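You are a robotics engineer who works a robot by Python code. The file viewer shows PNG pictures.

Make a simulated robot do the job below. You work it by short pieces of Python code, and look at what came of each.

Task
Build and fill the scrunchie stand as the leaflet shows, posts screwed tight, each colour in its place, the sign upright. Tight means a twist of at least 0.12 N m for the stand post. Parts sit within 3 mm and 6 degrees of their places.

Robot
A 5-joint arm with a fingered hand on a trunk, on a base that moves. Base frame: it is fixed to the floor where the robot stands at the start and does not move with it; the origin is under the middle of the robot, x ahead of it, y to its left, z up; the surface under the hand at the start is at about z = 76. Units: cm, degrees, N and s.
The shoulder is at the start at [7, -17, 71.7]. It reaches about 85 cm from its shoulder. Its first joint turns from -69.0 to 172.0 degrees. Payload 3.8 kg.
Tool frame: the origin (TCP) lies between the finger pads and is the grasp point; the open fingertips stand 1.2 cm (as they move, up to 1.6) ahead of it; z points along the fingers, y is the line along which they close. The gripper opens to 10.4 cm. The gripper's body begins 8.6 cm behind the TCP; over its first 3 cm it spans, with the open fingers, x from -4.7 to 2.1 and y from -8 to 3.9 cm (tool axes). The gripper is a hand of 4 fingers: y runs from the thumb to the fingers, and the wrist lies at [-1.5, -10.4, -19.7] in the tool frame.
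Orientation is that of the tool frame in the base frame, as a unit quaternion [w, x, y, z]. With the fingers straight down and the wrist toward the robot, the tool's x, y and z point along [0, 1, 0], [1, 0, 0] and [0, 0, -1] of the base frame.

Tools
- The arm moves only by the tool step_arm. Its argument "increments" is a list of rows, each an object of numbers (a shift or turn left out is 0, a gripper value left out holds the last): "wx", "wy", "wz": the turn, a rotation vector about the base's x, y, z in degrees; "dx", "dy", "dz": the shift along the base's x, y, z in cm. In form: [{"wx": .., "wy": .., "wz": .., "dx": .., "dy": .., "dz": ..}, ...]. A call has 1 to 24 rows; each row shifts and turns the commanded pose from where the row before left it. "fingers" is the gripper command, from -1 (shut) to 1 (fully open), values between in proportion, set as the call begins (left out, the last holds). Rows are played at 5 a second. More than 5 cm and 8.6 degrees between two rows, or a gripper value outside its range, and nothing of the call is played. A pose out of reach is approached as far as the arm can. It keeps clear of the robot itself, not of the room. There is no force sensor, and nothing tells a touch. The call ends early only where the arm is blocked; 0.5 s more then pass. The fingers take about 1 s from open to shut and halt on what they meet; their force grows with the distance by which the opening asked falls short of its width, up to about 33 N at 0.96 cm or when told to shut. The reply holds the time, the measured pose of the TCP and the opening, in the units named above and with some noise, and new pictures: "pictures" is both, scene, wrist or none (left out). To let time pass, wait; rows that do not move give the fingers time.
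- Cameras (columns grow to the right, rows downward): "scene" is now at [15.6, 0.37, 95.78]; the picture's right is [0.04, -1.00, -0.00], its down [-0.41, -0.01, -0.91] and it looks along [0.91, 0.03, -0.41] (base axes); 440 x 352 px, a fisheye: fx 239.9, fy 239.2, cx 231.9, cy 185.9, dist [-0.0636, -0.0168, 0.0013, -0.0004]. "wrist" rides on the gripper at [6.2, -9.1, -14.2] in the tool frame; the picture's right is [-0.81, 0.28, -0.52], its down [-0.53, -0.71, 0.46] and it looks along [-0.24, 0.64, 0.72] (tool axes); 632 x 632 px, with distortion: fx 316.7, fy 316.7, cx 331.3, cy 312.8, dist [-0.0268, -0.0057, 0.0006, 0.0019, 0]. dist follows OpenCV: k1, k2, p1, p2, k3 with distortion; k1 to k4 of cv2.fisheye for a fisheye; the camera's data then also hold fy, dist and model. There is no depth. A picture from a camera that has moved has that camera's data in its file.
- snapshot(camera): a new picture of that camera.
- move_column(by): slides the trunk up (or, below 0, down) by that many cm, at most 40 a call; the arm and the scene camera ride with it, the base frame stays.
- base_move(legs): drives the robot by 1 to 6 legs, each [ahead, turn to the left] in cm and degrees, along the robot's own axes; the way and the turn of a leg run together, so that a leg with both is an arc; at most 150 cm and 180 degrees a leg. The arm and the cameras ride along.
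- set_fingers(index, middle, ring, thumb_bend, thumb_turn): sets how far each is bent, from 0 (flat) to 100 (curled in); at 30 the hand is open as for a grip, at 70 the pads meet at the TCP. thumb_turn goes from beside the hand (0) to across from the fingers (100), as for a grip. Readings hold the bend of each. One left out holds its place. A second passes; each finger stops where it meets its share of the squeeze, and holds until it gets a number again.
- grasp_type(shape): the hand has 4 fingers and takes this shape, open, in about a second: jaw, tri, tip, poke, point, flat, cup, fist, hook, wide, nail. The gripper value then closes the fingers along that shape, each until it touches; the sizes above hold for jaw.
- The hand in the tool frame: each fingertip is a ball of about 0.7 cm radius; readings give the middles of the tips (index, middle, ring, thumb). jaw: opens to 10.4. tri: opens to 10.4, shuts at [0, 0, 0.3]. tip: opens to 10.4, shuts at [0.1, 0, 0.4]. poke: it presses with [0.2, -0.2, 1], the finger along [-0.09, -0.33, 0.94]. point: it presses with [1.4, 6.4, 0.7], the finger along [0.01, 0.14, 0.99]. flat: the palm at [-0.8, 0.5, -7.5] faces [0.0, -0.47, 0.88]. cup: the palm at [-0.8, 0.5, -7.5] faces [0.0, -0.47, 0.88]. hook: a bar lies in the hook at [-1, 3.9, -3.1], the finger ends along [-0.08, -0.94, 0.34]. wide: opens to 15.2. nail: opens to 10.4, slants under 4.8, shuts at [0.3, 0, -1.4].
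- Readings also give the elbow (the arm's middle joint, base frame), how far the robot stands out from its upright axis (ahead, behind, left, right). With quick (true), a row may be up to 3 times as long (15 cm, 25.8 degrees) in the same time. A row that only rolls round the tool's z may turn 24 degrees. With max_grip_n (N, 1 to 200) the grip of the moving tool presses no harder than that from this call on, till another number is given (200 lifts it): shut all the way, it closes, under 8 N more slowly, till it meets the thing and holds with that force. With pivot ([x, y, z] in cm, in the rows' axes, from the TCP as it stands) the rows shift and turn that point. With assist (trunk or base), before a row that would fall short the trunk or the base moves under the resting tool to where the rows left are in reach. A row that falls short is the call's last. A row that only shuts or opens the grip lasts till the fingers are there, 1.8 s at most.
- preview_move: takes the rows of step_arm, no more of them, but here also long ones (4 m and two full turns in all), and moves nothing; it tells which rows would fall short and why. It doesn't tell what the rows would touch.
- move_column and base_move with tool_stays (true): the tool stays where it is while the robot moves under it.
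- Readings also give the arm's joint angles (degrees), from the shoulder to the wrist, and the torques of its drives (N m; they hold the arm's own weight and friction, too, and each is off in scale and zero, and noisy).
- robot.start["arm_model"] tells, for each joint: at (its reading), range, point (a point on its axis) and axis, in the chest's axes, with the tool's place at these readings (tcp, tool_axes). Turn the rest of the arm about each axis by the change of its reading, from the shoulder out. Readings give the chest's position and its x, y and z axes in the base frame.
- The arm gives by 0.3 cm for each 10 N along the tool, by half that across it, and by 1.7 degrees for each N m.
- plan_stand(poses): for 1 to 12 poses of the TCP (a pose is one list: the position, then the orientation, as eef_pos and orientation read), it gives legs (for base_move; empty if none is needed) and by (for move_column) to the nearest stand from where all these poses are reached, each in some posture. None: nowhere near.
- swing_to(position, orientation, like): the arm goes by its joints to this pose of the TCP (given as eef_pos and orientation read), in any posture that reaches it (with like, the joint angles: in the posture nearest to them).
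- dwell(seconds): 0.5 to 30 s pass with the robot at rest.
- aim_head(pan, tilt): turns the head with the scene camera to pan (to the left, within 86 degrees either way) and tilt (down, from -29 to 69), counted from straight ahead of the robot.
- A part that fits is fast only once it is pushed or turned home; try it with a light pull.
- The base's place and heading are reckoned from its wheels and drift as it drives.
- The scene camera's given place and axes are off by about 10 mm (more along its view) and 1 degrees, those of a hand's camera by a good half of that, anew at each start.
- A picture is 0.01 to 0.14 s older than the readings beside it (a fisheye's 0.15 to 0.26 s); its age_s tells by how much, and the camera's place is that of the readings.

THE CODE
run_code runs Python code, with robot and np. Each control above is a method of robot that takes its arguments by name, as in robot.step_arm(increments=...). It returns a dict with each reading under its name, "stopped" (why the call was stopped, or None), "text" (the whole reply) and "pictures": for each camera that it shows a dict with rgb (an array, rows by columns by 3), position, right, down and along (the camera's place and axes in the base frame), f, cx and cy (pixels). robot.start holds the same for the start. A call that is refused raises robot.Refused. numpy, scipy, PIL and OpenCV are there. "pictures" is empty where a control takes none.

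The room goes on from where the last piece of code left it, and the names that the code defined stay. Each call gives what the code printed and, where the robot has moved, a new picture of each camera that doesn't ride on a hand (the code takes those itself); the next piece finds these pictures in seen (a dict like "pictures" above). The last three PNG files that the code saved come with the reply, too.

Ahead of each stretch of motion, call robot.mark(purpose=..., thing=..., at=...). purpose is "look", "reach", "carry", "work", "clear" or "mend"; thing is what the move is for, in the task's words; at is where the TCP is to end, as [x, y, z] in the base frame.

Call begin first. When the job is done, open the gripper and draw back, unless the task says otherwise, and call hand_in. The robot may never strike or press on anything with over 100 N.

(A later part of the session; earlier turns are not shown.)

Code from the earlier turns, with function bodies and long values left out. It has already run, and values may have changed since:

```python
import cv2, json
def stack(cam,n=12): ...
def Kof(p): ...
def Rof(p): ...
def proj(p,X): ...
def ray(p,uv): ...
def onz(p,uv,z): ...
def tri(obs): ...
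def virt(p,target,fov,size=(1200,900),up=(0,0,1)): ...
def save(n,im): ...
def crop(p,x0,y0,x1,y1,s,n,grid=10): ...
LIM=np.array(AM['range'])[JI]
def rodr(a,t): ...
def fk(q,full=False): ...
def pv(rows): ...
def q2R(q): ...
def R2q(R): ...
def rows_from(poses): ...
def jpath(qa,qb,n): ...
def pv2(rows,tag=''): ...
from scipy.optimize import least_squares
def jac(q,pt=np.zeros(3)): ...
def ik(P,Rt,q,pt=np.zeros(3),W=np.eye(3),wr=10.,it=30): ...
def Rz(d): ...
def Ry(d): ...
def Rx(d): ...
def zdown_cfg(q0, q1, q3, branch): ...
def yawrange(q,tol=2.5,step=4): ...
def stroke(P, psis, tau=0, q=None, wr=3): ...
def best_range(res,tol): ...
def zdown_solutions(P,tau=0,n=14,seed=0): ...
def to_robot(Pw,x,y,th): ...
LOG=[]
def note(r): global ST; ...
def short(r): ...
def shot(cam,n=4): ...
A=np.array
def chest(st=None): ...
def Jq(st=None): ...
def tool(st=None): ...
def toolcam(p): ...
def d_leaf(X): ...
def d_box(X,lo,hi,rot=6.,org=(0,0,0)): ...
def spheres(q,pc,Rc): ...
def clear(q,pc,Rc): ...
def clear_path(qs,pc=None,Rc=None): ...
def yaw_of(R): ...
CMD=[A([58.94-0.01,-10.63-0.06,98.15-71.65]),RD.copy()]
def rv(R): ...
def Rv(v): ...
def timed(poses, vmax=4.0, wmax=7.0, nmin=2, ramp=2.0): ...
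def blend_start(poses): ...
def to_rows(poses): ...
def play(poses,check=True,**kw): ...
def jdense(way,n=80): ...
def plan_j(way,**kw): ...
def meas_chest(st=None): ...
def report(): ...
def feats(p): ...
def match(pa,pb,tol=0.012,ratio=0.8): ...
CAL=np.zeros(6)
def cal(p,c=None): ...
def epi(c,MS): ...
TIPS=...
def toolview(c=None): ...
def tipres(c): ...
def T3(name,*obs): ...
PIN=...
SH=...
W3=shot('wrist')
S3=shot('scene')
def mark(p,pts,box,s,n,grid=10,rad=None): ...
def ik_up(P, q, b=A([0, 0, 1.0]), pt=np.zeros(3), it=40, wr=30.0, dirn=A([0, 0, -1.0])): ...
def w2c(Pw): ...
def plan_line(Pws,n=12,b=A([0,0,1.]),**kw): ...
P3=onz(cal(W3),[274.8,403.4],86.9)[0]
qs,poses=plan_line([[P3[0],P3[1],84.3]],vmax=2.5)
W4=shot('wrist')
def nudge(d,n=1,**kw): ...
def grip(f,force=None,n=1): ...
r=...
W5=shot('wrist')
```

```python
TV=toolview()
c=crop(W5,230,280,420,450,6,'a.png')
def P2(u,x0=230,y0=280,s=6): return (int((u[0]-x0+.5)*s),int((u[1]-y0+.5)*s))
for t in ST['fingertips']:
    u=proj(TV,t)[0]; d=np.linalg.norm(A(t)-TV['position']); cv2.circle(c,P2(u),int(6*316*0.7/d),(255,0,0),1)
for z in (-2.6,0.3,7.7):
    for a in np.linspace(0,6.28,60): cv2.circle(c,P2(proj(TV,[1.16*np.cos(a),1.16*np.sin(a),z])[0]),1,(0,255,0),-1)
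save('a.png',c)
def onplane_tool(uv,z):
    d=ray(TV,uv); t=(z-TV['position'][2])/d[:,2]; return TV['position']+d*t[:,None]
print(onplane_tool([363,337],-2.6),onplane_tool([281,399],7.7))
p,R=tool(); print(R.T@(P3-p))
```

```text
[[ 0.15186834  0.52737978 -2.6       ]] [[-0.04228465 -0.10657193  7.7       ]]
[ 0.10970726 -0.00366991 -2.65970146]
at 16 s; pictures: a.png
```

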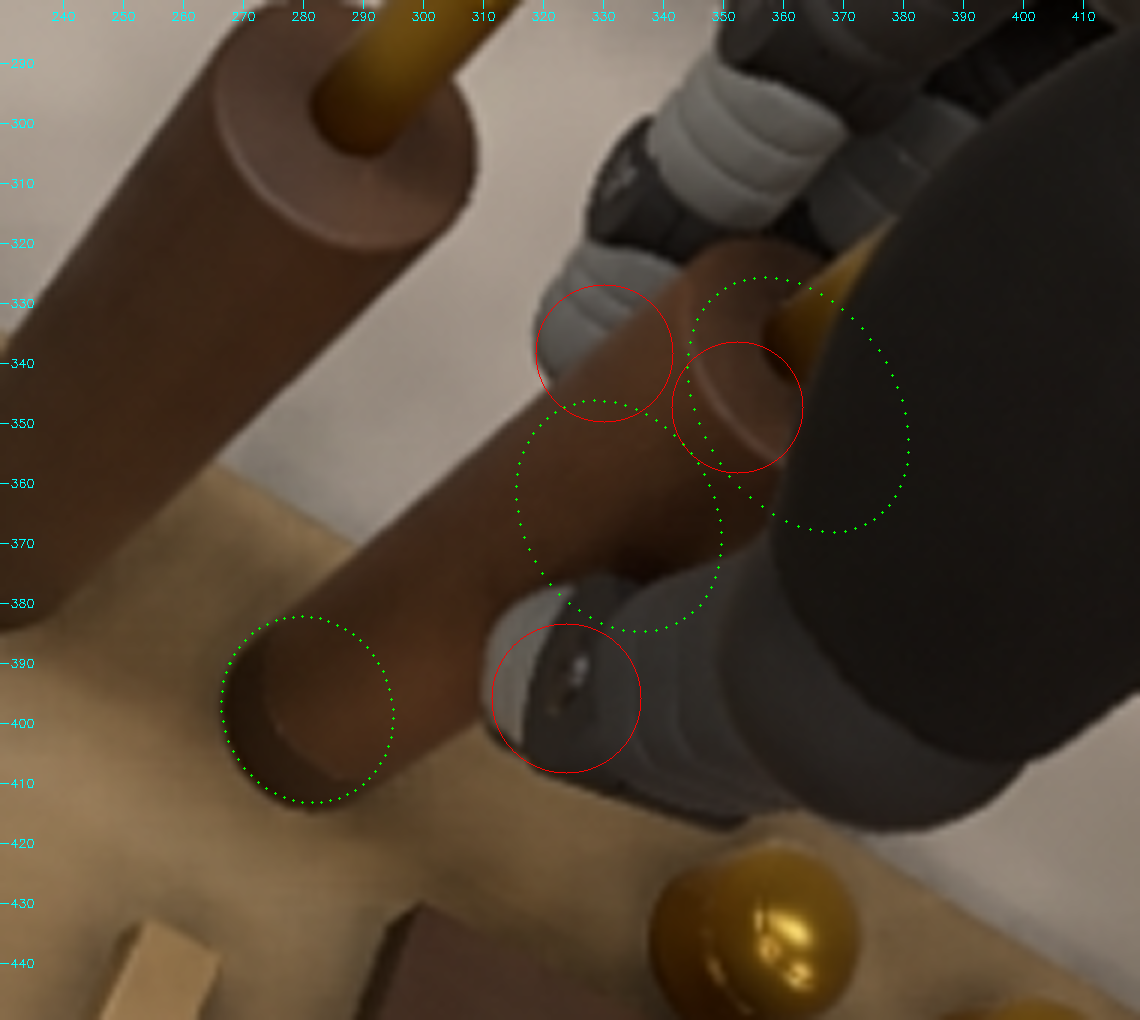

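```python
robot.mark(purpose='carry',thing='stand post',at=[44.8,33.1,86])
pc,Rc=chest(); print(clear_path([Jq()],pc+[0,0,31],Rc))
r=note(robot.move_column(by=31)); short(r); print(r['fingertips']); report()
W6=shot('wrist'); crop(W6,230,280,420,450,6,'a.png'); crop(W6,0,0,632,632,2,'b.png',20)
```

```text
{'leaf': 24.2, 'green': 29.1, 'upper': 2.5, 'wall': 8.1, 'table': 35.5}
t 20.8 stopped None pos [82.64, -9.19, 115.36] q [-0.001, 0.662, 0.749, 0.001] gap 0.0 bend [70.0, 73.0, 100.0, 73.0, 100.0] 
  J [ 62.7  -4.9  44.  -69.8  -3.4] T [18.96 -1.21  7.37  0.42  0.22] robot [6.09, -0.24, -0.2] chest [6.1, -0.04, 142.57] [1.0, 0.0001, -0.0004]
[[0.95, 0.46, 0.39], [-0.9, -0.37, 0.14], [-2.48, -0.38, -6.53], [0.2, 0.09, 0.02]]
meas-cmd [-0.17  0.05  0.23] [ 0.2 -0.  -0.3] meas-fk [0.02 0.13 0.05] [-0.  0. -0.] yaw 7.1 z axis [-0.     0.003 -1.   ]
at 21 s; pictures: scene, a.png, b.png
```

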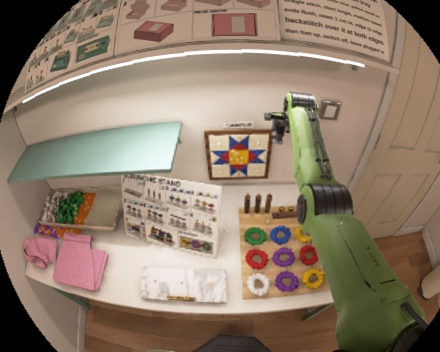

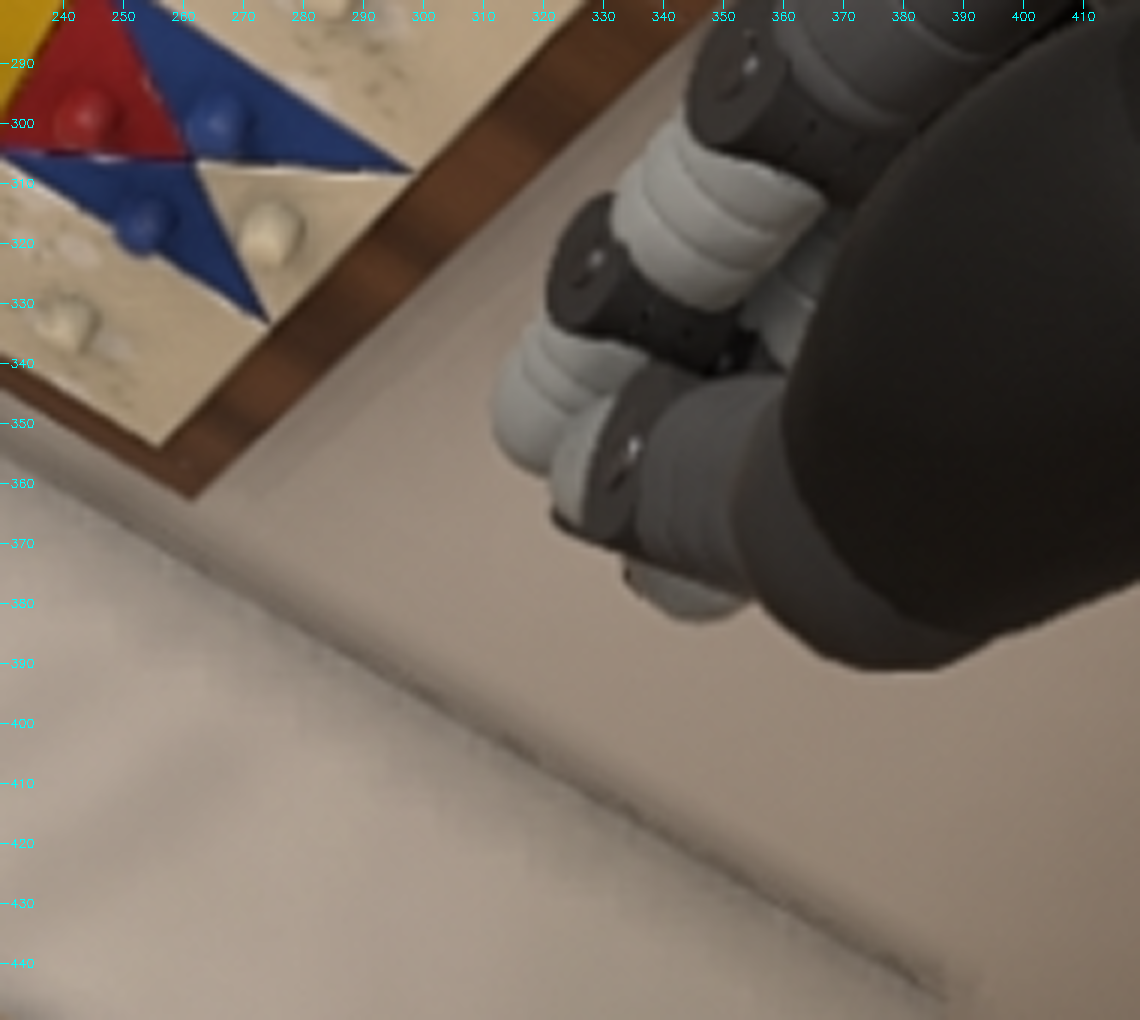

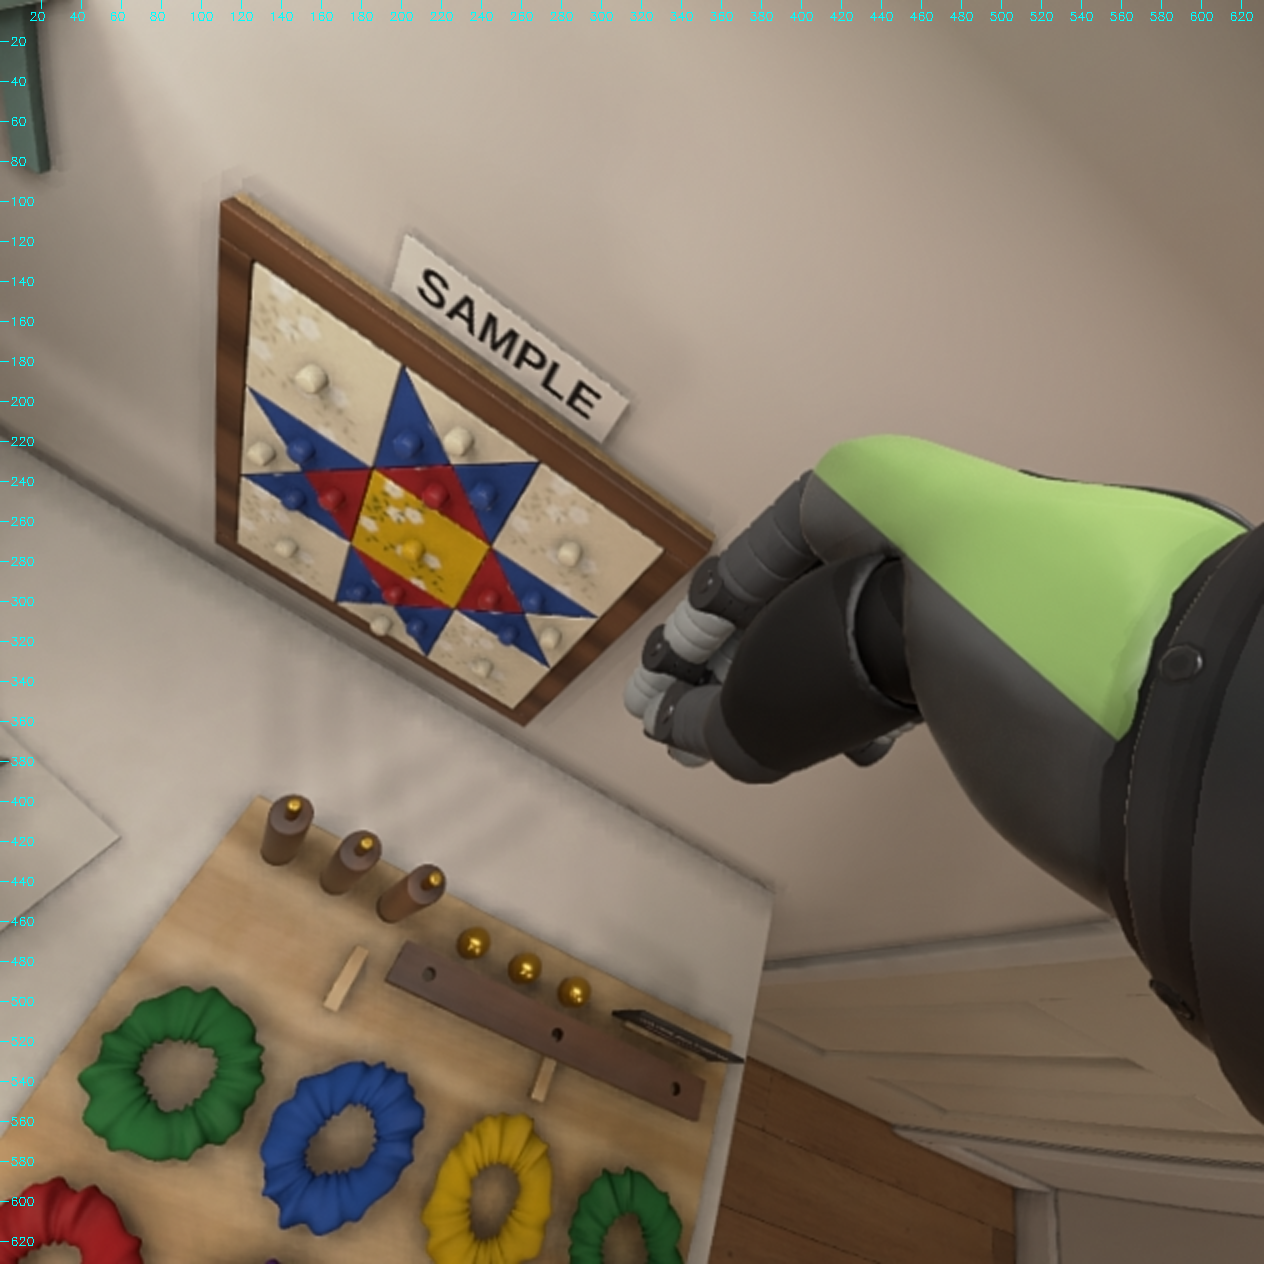

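```python
off=P3-SH[2]; off[2]=0
mark(W6,[x+off for x in PIN+SH]+[x+off-[0,0,10.4] for x in SH],(120,385,260,485),9,'a.png')
def enh(p,box,s,n,g=2.2,grid=10):
    x0,y0,x1,y1=box; im=(np.clip(p['rgbf']/255.,0,1)**(1/g)*255); sub=im[y0:y1,x0:x1]; lo,hi=np.percentile(sub,0.5),np.percentile(sub,99)
    return crop(np.clip((im-lo)/(hi-lo)*255,0,255).astype(np.uint8),x0,y0,x1,y1,s,n,grid)
enh(W4,(145,300,330,430),7,'b.png'); enh(W5,(145,300,330,430),7,'c.png')
```

```text
at 21 s; pictures: a.png, b.png, c.png
```

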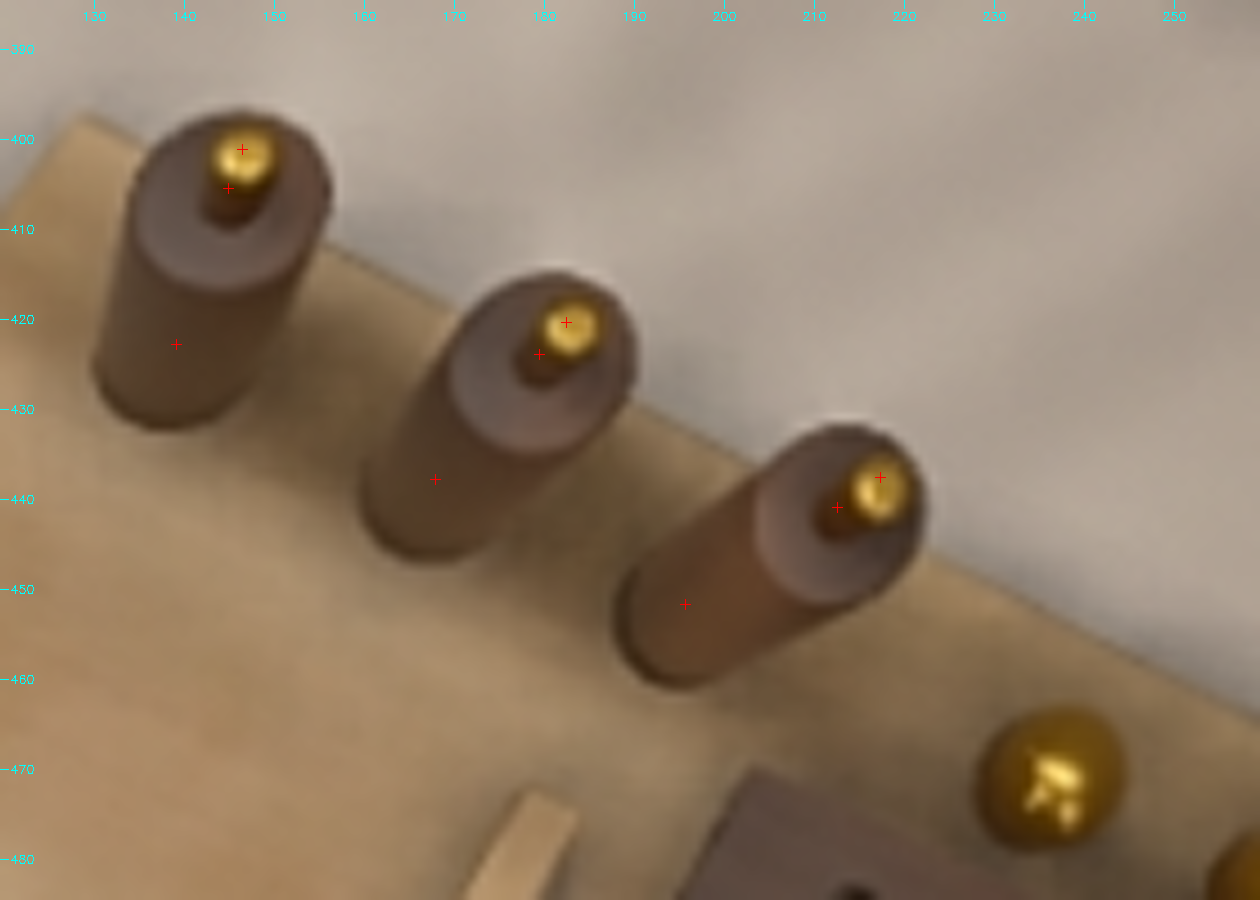

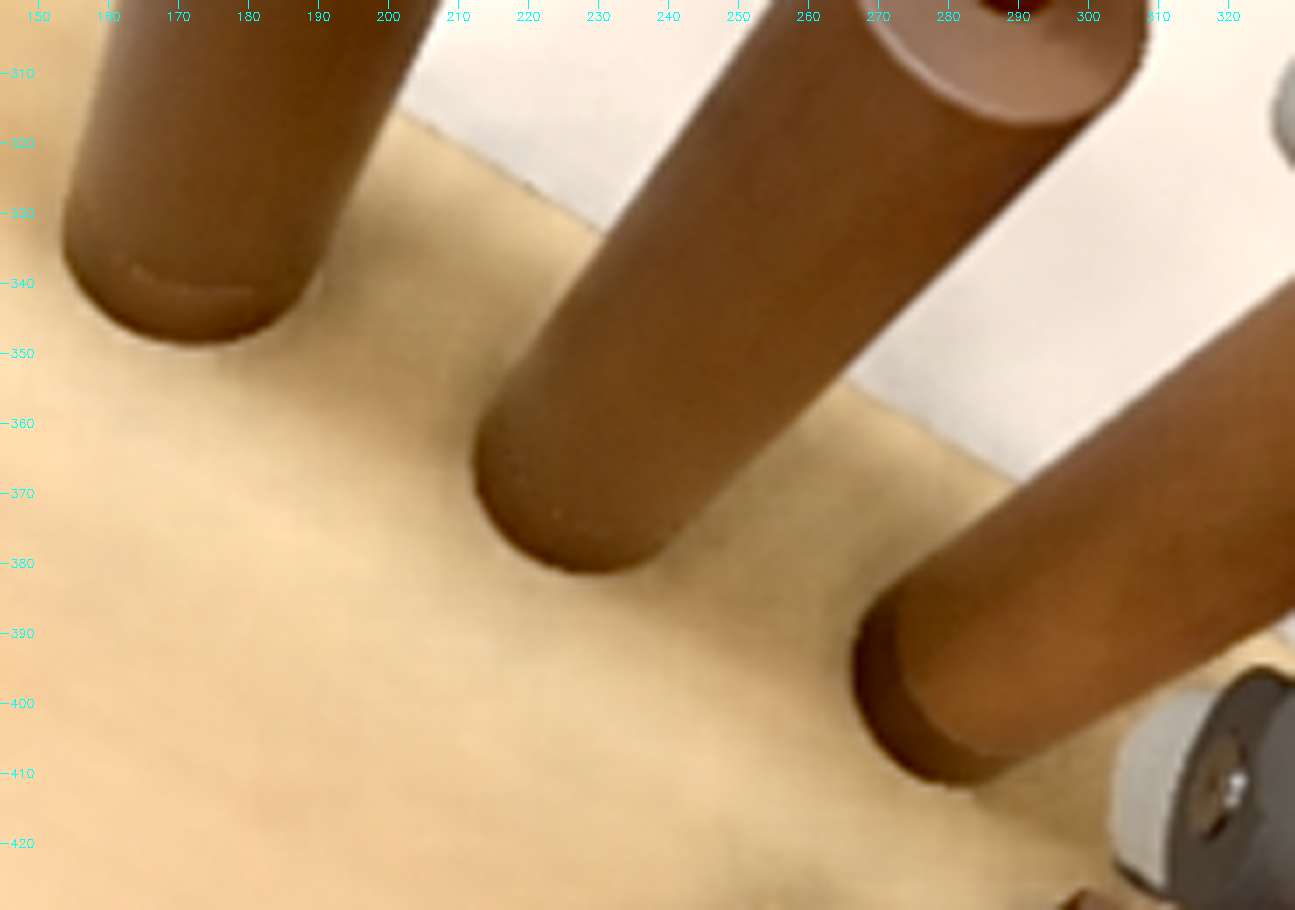

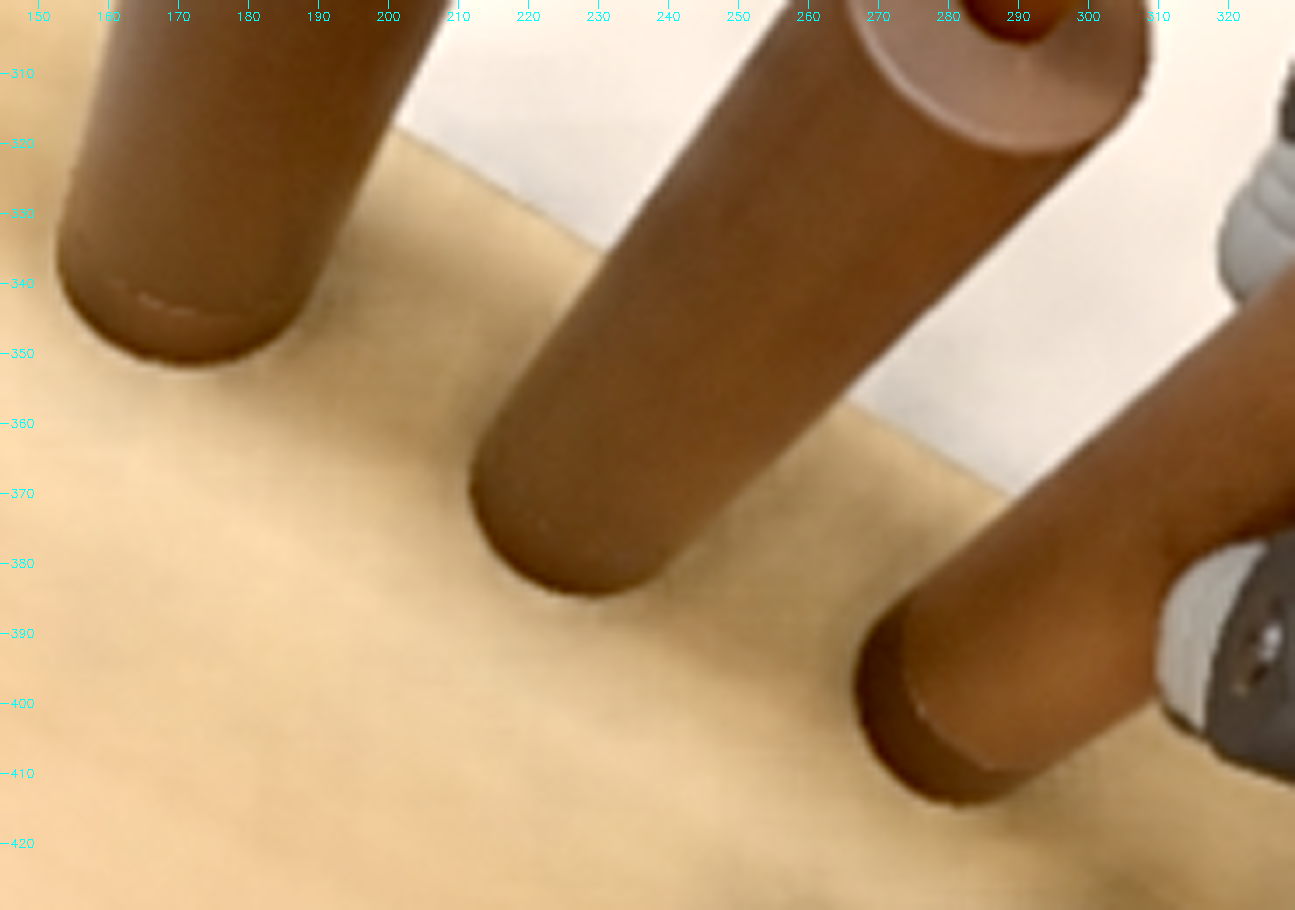

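```python
def tipsview(W,box=(290,290,380,440),s=5):
    x0,y0,x1,y1=box; c=crop(W,x0,y0,x1,y1,s,'t.png'); TV=toolview()
    for t in W['st']['fingertips']:
        u=proj(TV,t)[0]; d=np.linalg.norm(A(t)-TV['position']); cv2.circle(c,(int((u[0]-x0+.5)*s),int((u[1]-y0+.5)*s)),int(s*316*0.7/d),(255,0,0),1)
    return c
save('a.png',np.hstack([tipsview(W) for W in (W4,W5,W6)]))
for l in LOG[-5:]: print(l['t'],l['finger_gap'],l['bend'],l['joint torques'])
print(ST['text'])
```

```text
13.4 10.21 [31.0, 30.0, 92.0, 30.0, 97.0] [19.65, -0.63, -1.24, 6.83, -0.08, 0.55, 0.19]
15.1 5.15 [50.0, 50.0, 95.0, 50.0, 100.0] [18.89, -0.94, -0.95, 7.5, -0.07, 0.45, 0.22]
15.7 4.3 [55.0, 54.0, 95.0, 53.0, 100.0] [19.09, -1.55, -1.05, 7.56, -0.04, 0.44, 0.19]
16.4 2.15 [63.0, 61.0, 95.0, 61.0, 100.0] [19.24, -0.93, -0.98, 7.03, -0.07, 0.5, 0.21]
20.8 0.0 [70.0, 73.0, 100.0, 73.0, 100.0] [18.96, -1.21, -0.92, 7.37, -0.04, 0.42, 0.22]
t: 20.8
eef_pos: [82.64, -9.19, 115.36]
orientation: [-0.001, 0.662, 0.749, 0.001]
finger_gap: 0.0
shape: tri
bend: [70.0, 73.0, 100.0, 73.0, 100.0]
fingertips: [[0.95, 0.46, 0.39], [-0.9, -0.37, 0.14], [-2.48, -0.38, -6.53], [0.2, 0.09, 0.02]]
joint angles: [62.7, -4.9, 0.0, 44.0, 0.0, -69.8, -3.4]
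joint torques: [18.96, -1.21, -0.92, 7.37, -0.04, 0.42, 0.22]
elbow: [44.39, -14.11, 129.68]
trunk travel left (down, up): [-88.0, 6.0]
robot x, y, heading: [6.09, -0.24, -0.2]
stands out: [81.1, 27.2, 30.9, 30.9]
chest position: [6.1, -0.04, 142.57]
chest axes: [[1.0, 0.0001, -0.0004], [-0.0001, 1.0, 0.0002], [0.0004, -0.0002, 1.0]]
head pan, tilt: [4.9, 48.0]
at 21 s; pictures: t.png, a.png
```

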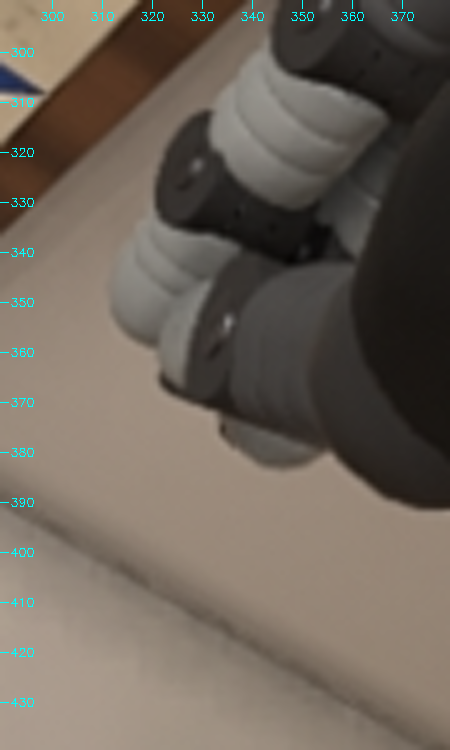

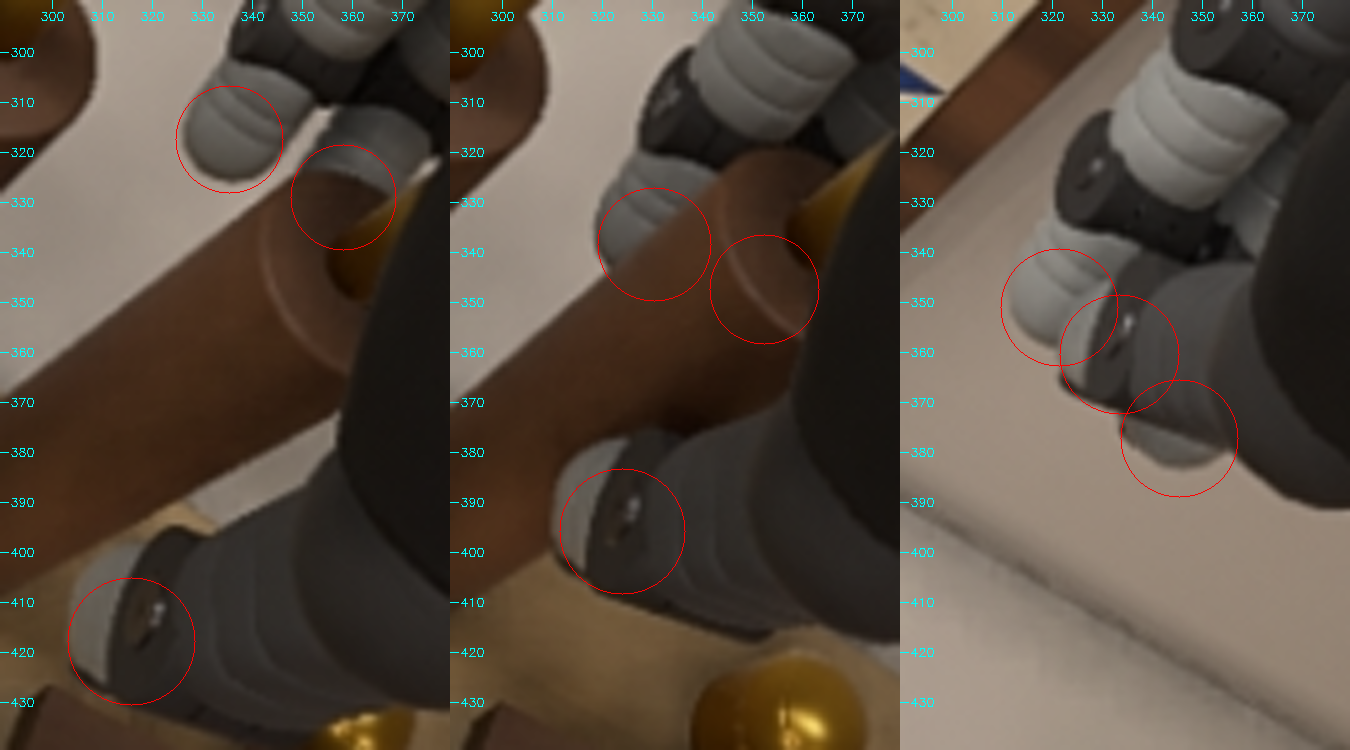

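```python
TIPS+=[(A([0.84,3.3,0.48]),A([335.7,315.3])),(A([0.95,0.46,0.39]),A([321.3,348.3])),(A([-0.9,-0.37,0.14]),A([345.3,373.]))]
TIPS=[t for i,t in enumerate(TIPS) if i!=2]
s=least_squares(lambda x:np.r_[tipres(np.r_[CAL[:3],x])/1.0,x/0.5],np.zeros(3)); print(s.x,tipres(np.r_[CAL[:3],s.x]).round(1))
robot.mark(purpose='mend',thing='stand post',at=[82.2,-9.3,84.2])
r=nudge([-0.42,0.0,0],n=2,fingers=0.0,max_grip_n=200); short(r)
r=note(robot.move_column(by=-31)); short(r); report()
W7=shot('wrist'); save('a.png',np.hstack([tipsview(W,(250,280,390,440)) for W in (W4,W7)]))
```

```text
[ 0.05819443 -0.91739864 -0.38235145] [ 1.1 -0.5 -0.  -0.8 -0.7  0.5  0.1 -0.1 -0.5  0.8]
t 21.7 stopped None pos [82.29, -9.27, 115.32] q [-0.002, 0.662, 0.75, 0.001] gap 4.18 bend [50.0, 51.0, 95.0, 55.0, 100.0] 
  J [ 61.7  -5.   46.2 -71.   -3.5] T [19.65 -1.35  7.    0.53  0.19] robot [6.09, -0.24, -0.2] chest [6.06, -0.02, 142.58] [1.0, 0.0001, 0.0]
t 26.0 stopped None pos [82.11, -9.33, 84.35] q [-0.002, 0.662, 0.749, 0.002] gap 4.89 bend [50.0, 50.0, 95.0, 52.0, 100.0] 
  J [ 61.6  -5.   46.4 -71.1  -3.5] T [20.15 -0.67  7.67  0.5   0.22] robot [6.09, -0.24, -0.2] chest [6.04, 0.02, 111.55] [1.0, 0.0001, 0.0001]
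meas-cmd [-0.23 -0.15  0.2 ] [ 0.3  0.  -0.3] meas-fk [-0.07 -0.14 -0.02] [ 0.1  0.  -0.1] yaw 7.1 z axis [-0.     0.006 -1.   ]
at 26 s; pictures: scene, t.png, a.png
```

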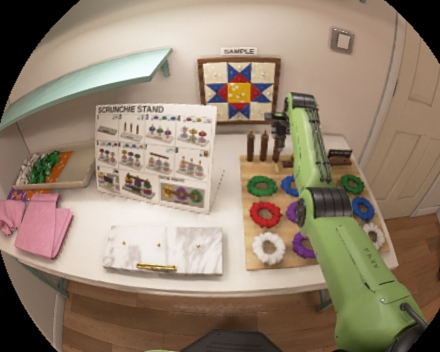

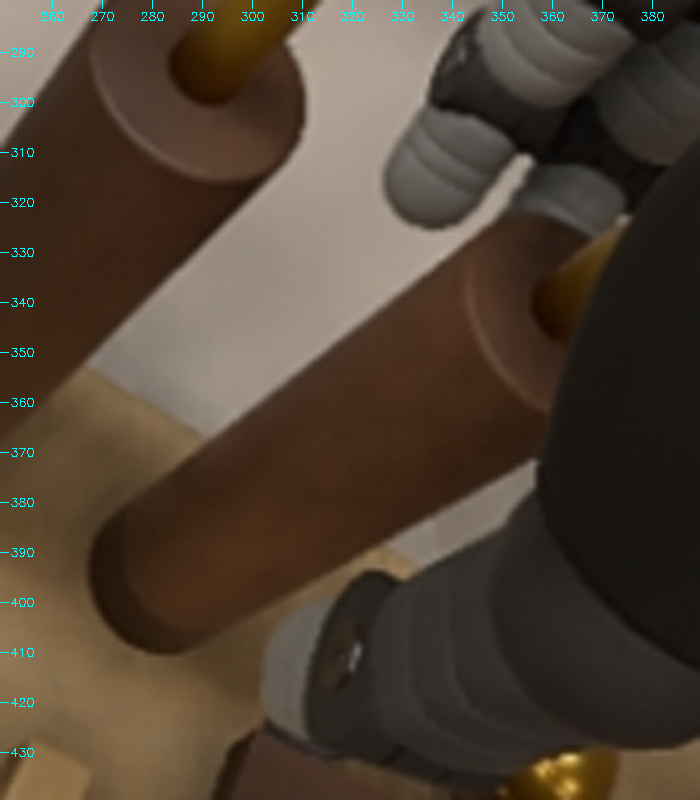

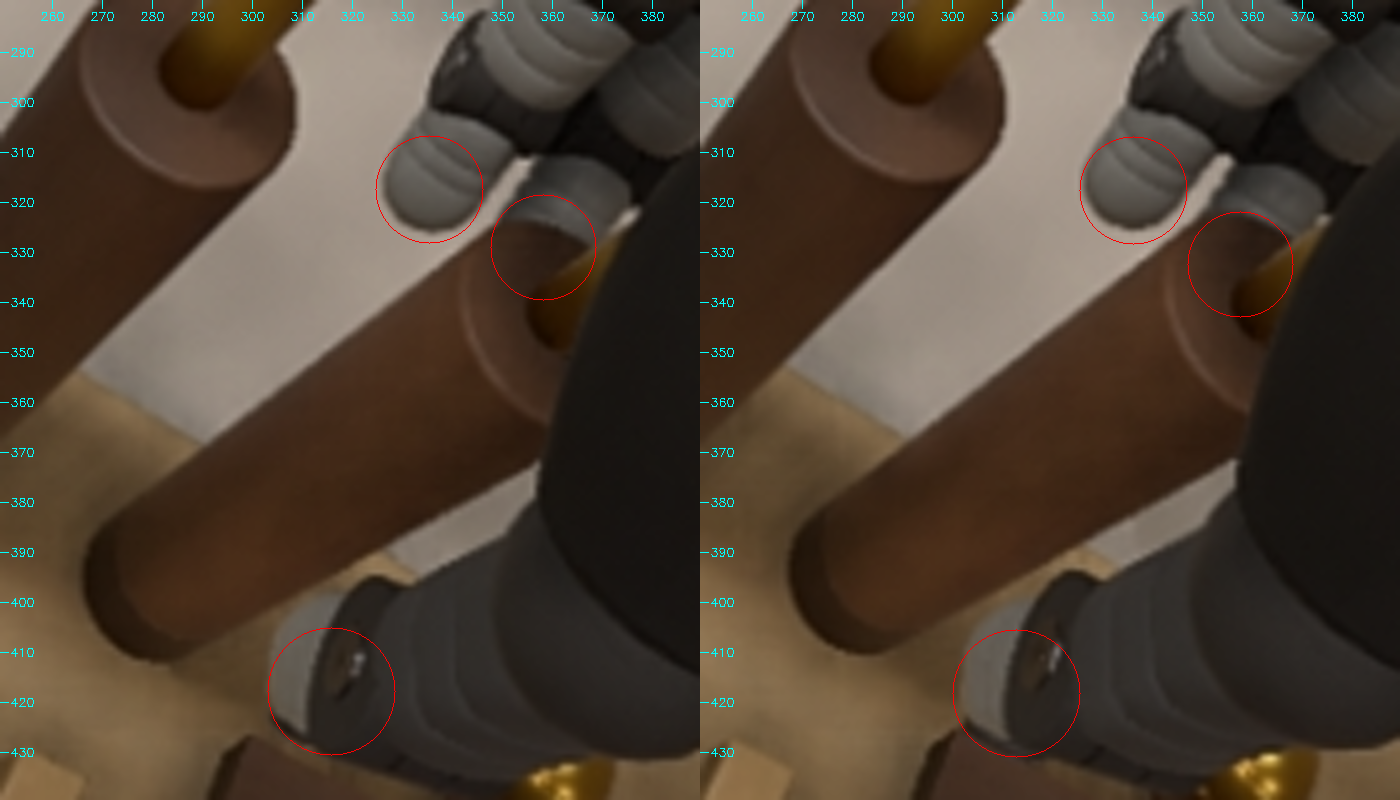

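```python
CAL[3:]=s.x
r=grip(-0.7); short(r); print(r['fingertips'])
W8=shot('wrist'); save('a.png',np.hstack([tipsview(W,(250,280,390,440)) for W in (W7,W8)]))
```

```text
t 27.5 stopped None pos [82.14, -9.34, 84.32] q [-0.002, 0.662, 0.749, 0.002] gap 2.04 bend [63.0, 66.0, 99.0, 62.0, 100.0] 
  J [ 61.5  -5.   46.3 -71.   -3.5] T [19.34 -1.25  7.39  0.56  0.22] robot [6.09, -0.24, -0.2] chest [6.06, 0.01, 111.59] [1.0, 0.0001, -0.0001]
[[0.74, 1.66, 0.41], [-0.85, 1.43, 0.32], [-2.58, -0.69, -6.1], [-0.02, -1.56, 0.2]]
at 28 s; pictures: scene, t.png, a.png
```

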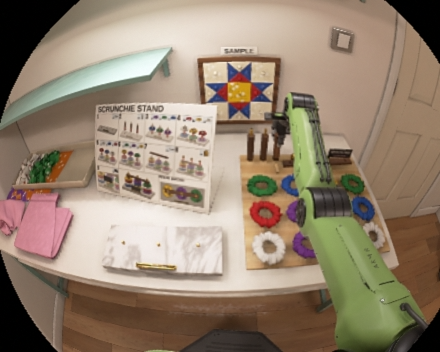

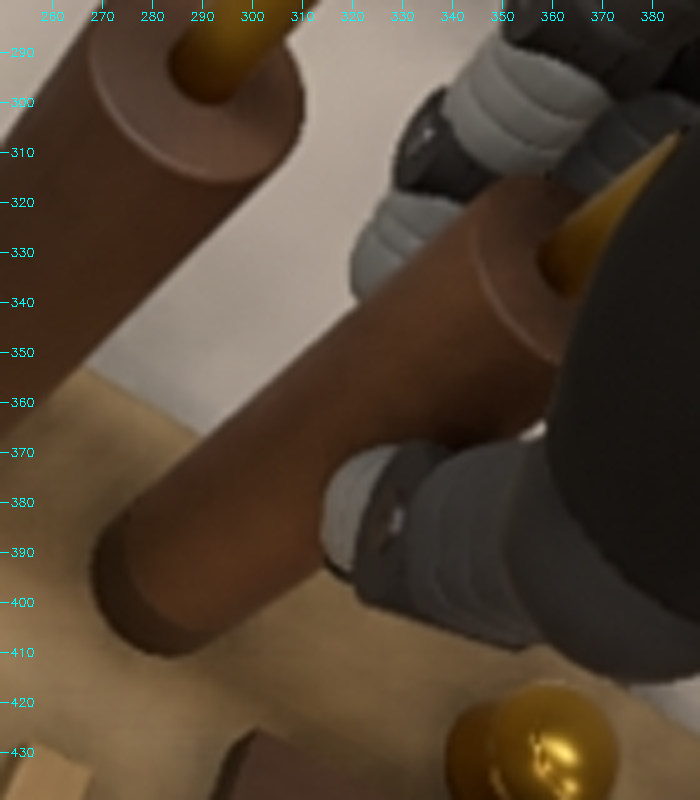

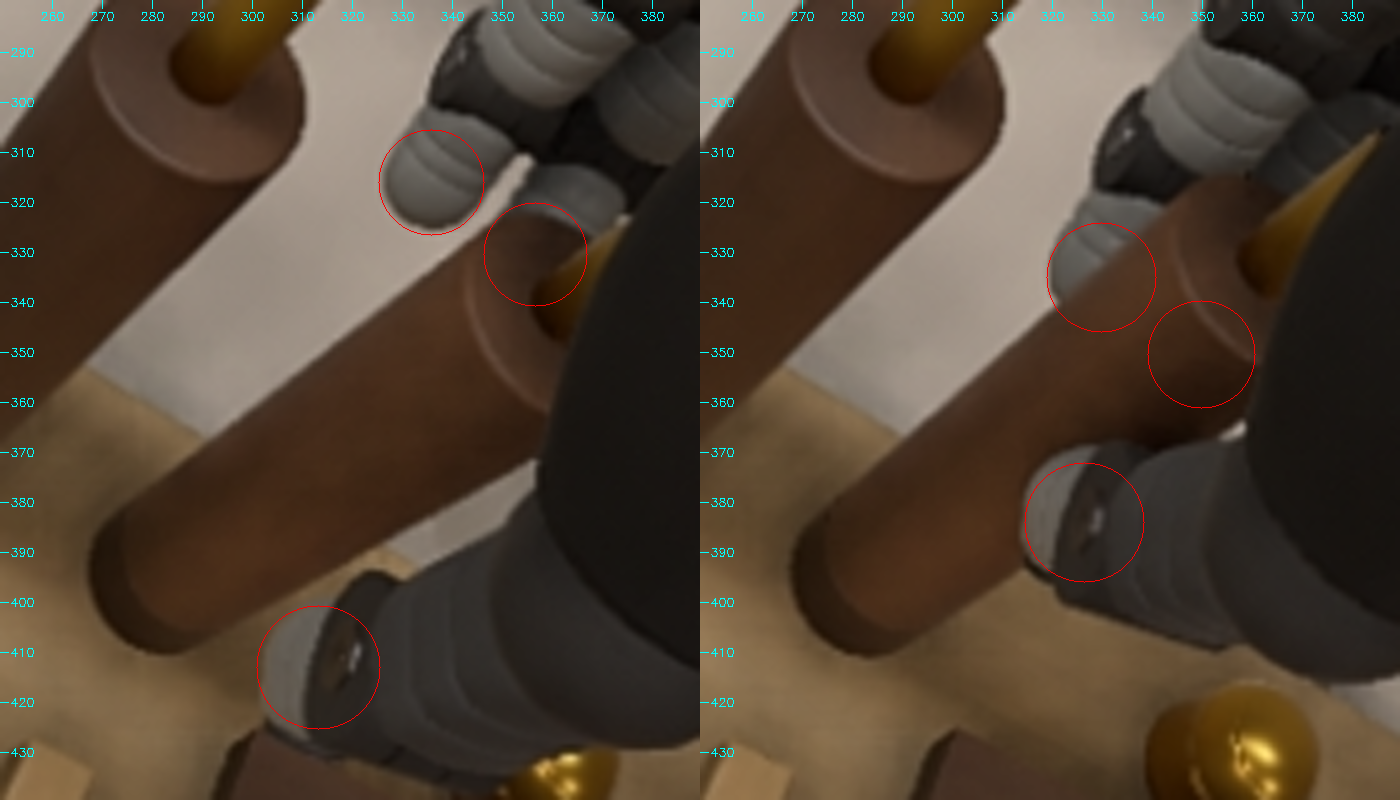

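```python
robot.mark(purpose='carry',thing='stand post',at=[44.8,33.1,86])
pc,Rc=chest(); p0=Rc@CMD[0]+pc
qs,poses=plan_line([p0+[-0.45,-0.05,0.1],p0+[-0.45,-0.05,2.6]],vmax=0.7,ramp=1.2); print(len(poses))
r=play(poses); short(r); print(r['fingertips']); report()
W9=shot('wrist'); save('a.png',np.hstack([tipsview(W,(230,280,390,450),4) for W in (W8,W9)]))
```

```text
6
t 29.0 stopped None pos [81.72, -9.24, 86.94] q [0.0, 0.659, 0.752, 0.001] gap 1.96 bend [62.0, 65.0, 100.0, 63.0, 100.0] 
  J [ 61.9  -5.1  50.8 -75.8  -3.8] T [19.61 -0.92  7.04  0.63  0.17] robot [6.09, -0.24, -0.2] chest [6.06, 0.01, 111.59] [1.0, 0.0, -0.0001]
[[0.94, 1.72, 0.4], [-0.91, 1.47, 0.38], [-2.54, -0.39, -6.66], [-0.04, -1.59, 0.19]]
meas-cmd [-0.18  0.01  0.17] [ 0.1 -0.1 -0.1] meas-fk [ 0.05 -0.01  0.12] [-0. -0.  0.] yaw 7.5 z axis [ 0.001  0.002 -1.   ]
at 29 s; pictures: scene, t.png, a.png
```

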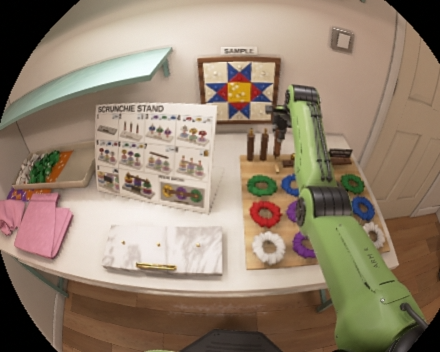

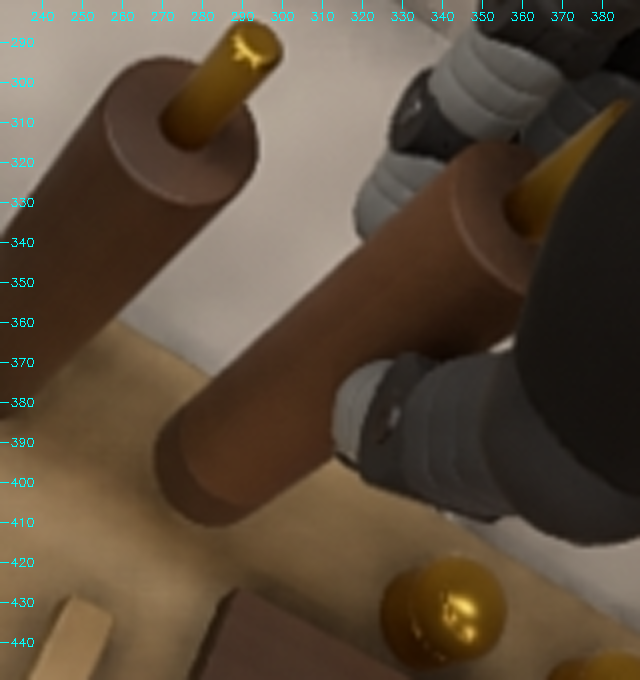

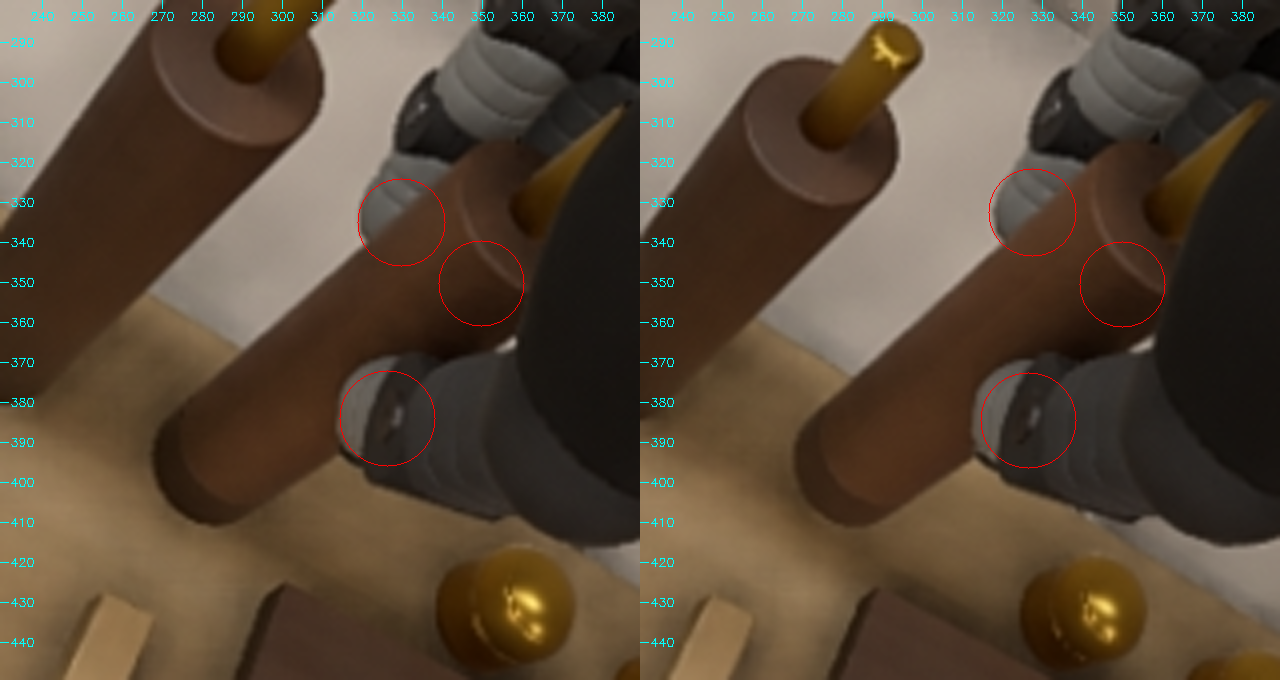

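```python
r=note(robot.move_column(by=30)); short(r); print(r['fingertips']); report()
W10=shot('wrist'); save('a.png',np.hstack([tipsview(W,(230,280,390,450),4) for W in (W9,W10)])); crop(W10,0,300,400,632,3,'b.png',20)
TV=toolview()
```

```text
t 33.0 stopped None pos [81.8, -9.42, 116.87] q [0.0, 0.659, 0.752, 0.001] gap 1.79 bend [63.0, 65.0, 100.0, 63.0, 100.0] 
  J [ 61.9  -5.   51.  -76.   -3.8] T [19.92 -0.75  7.22  0.5   0.22] robot [6.09, -0.24, -0.2] chest [6.11, -0.05, 141.46] [1.0, 0.0001, -0.0002]
[[0.81, 1.56, 0.37], [-0.91, 1.44, 0.35], [-2.54, -0.39, -6.66], [-0.09, -1.59, 0.29]]
meas-cmd [-0.15 -0.12  0.24] [ 0.1 -0.1 -0.1] meas-fk [ 0.1 -0.   0.1] [ 0.  -0.   0.1] yaw 7.5 z axis [ 0.001  0.002 -1.   ]
at 33 s; pictures: scene, t.png, a.png, b.png
```

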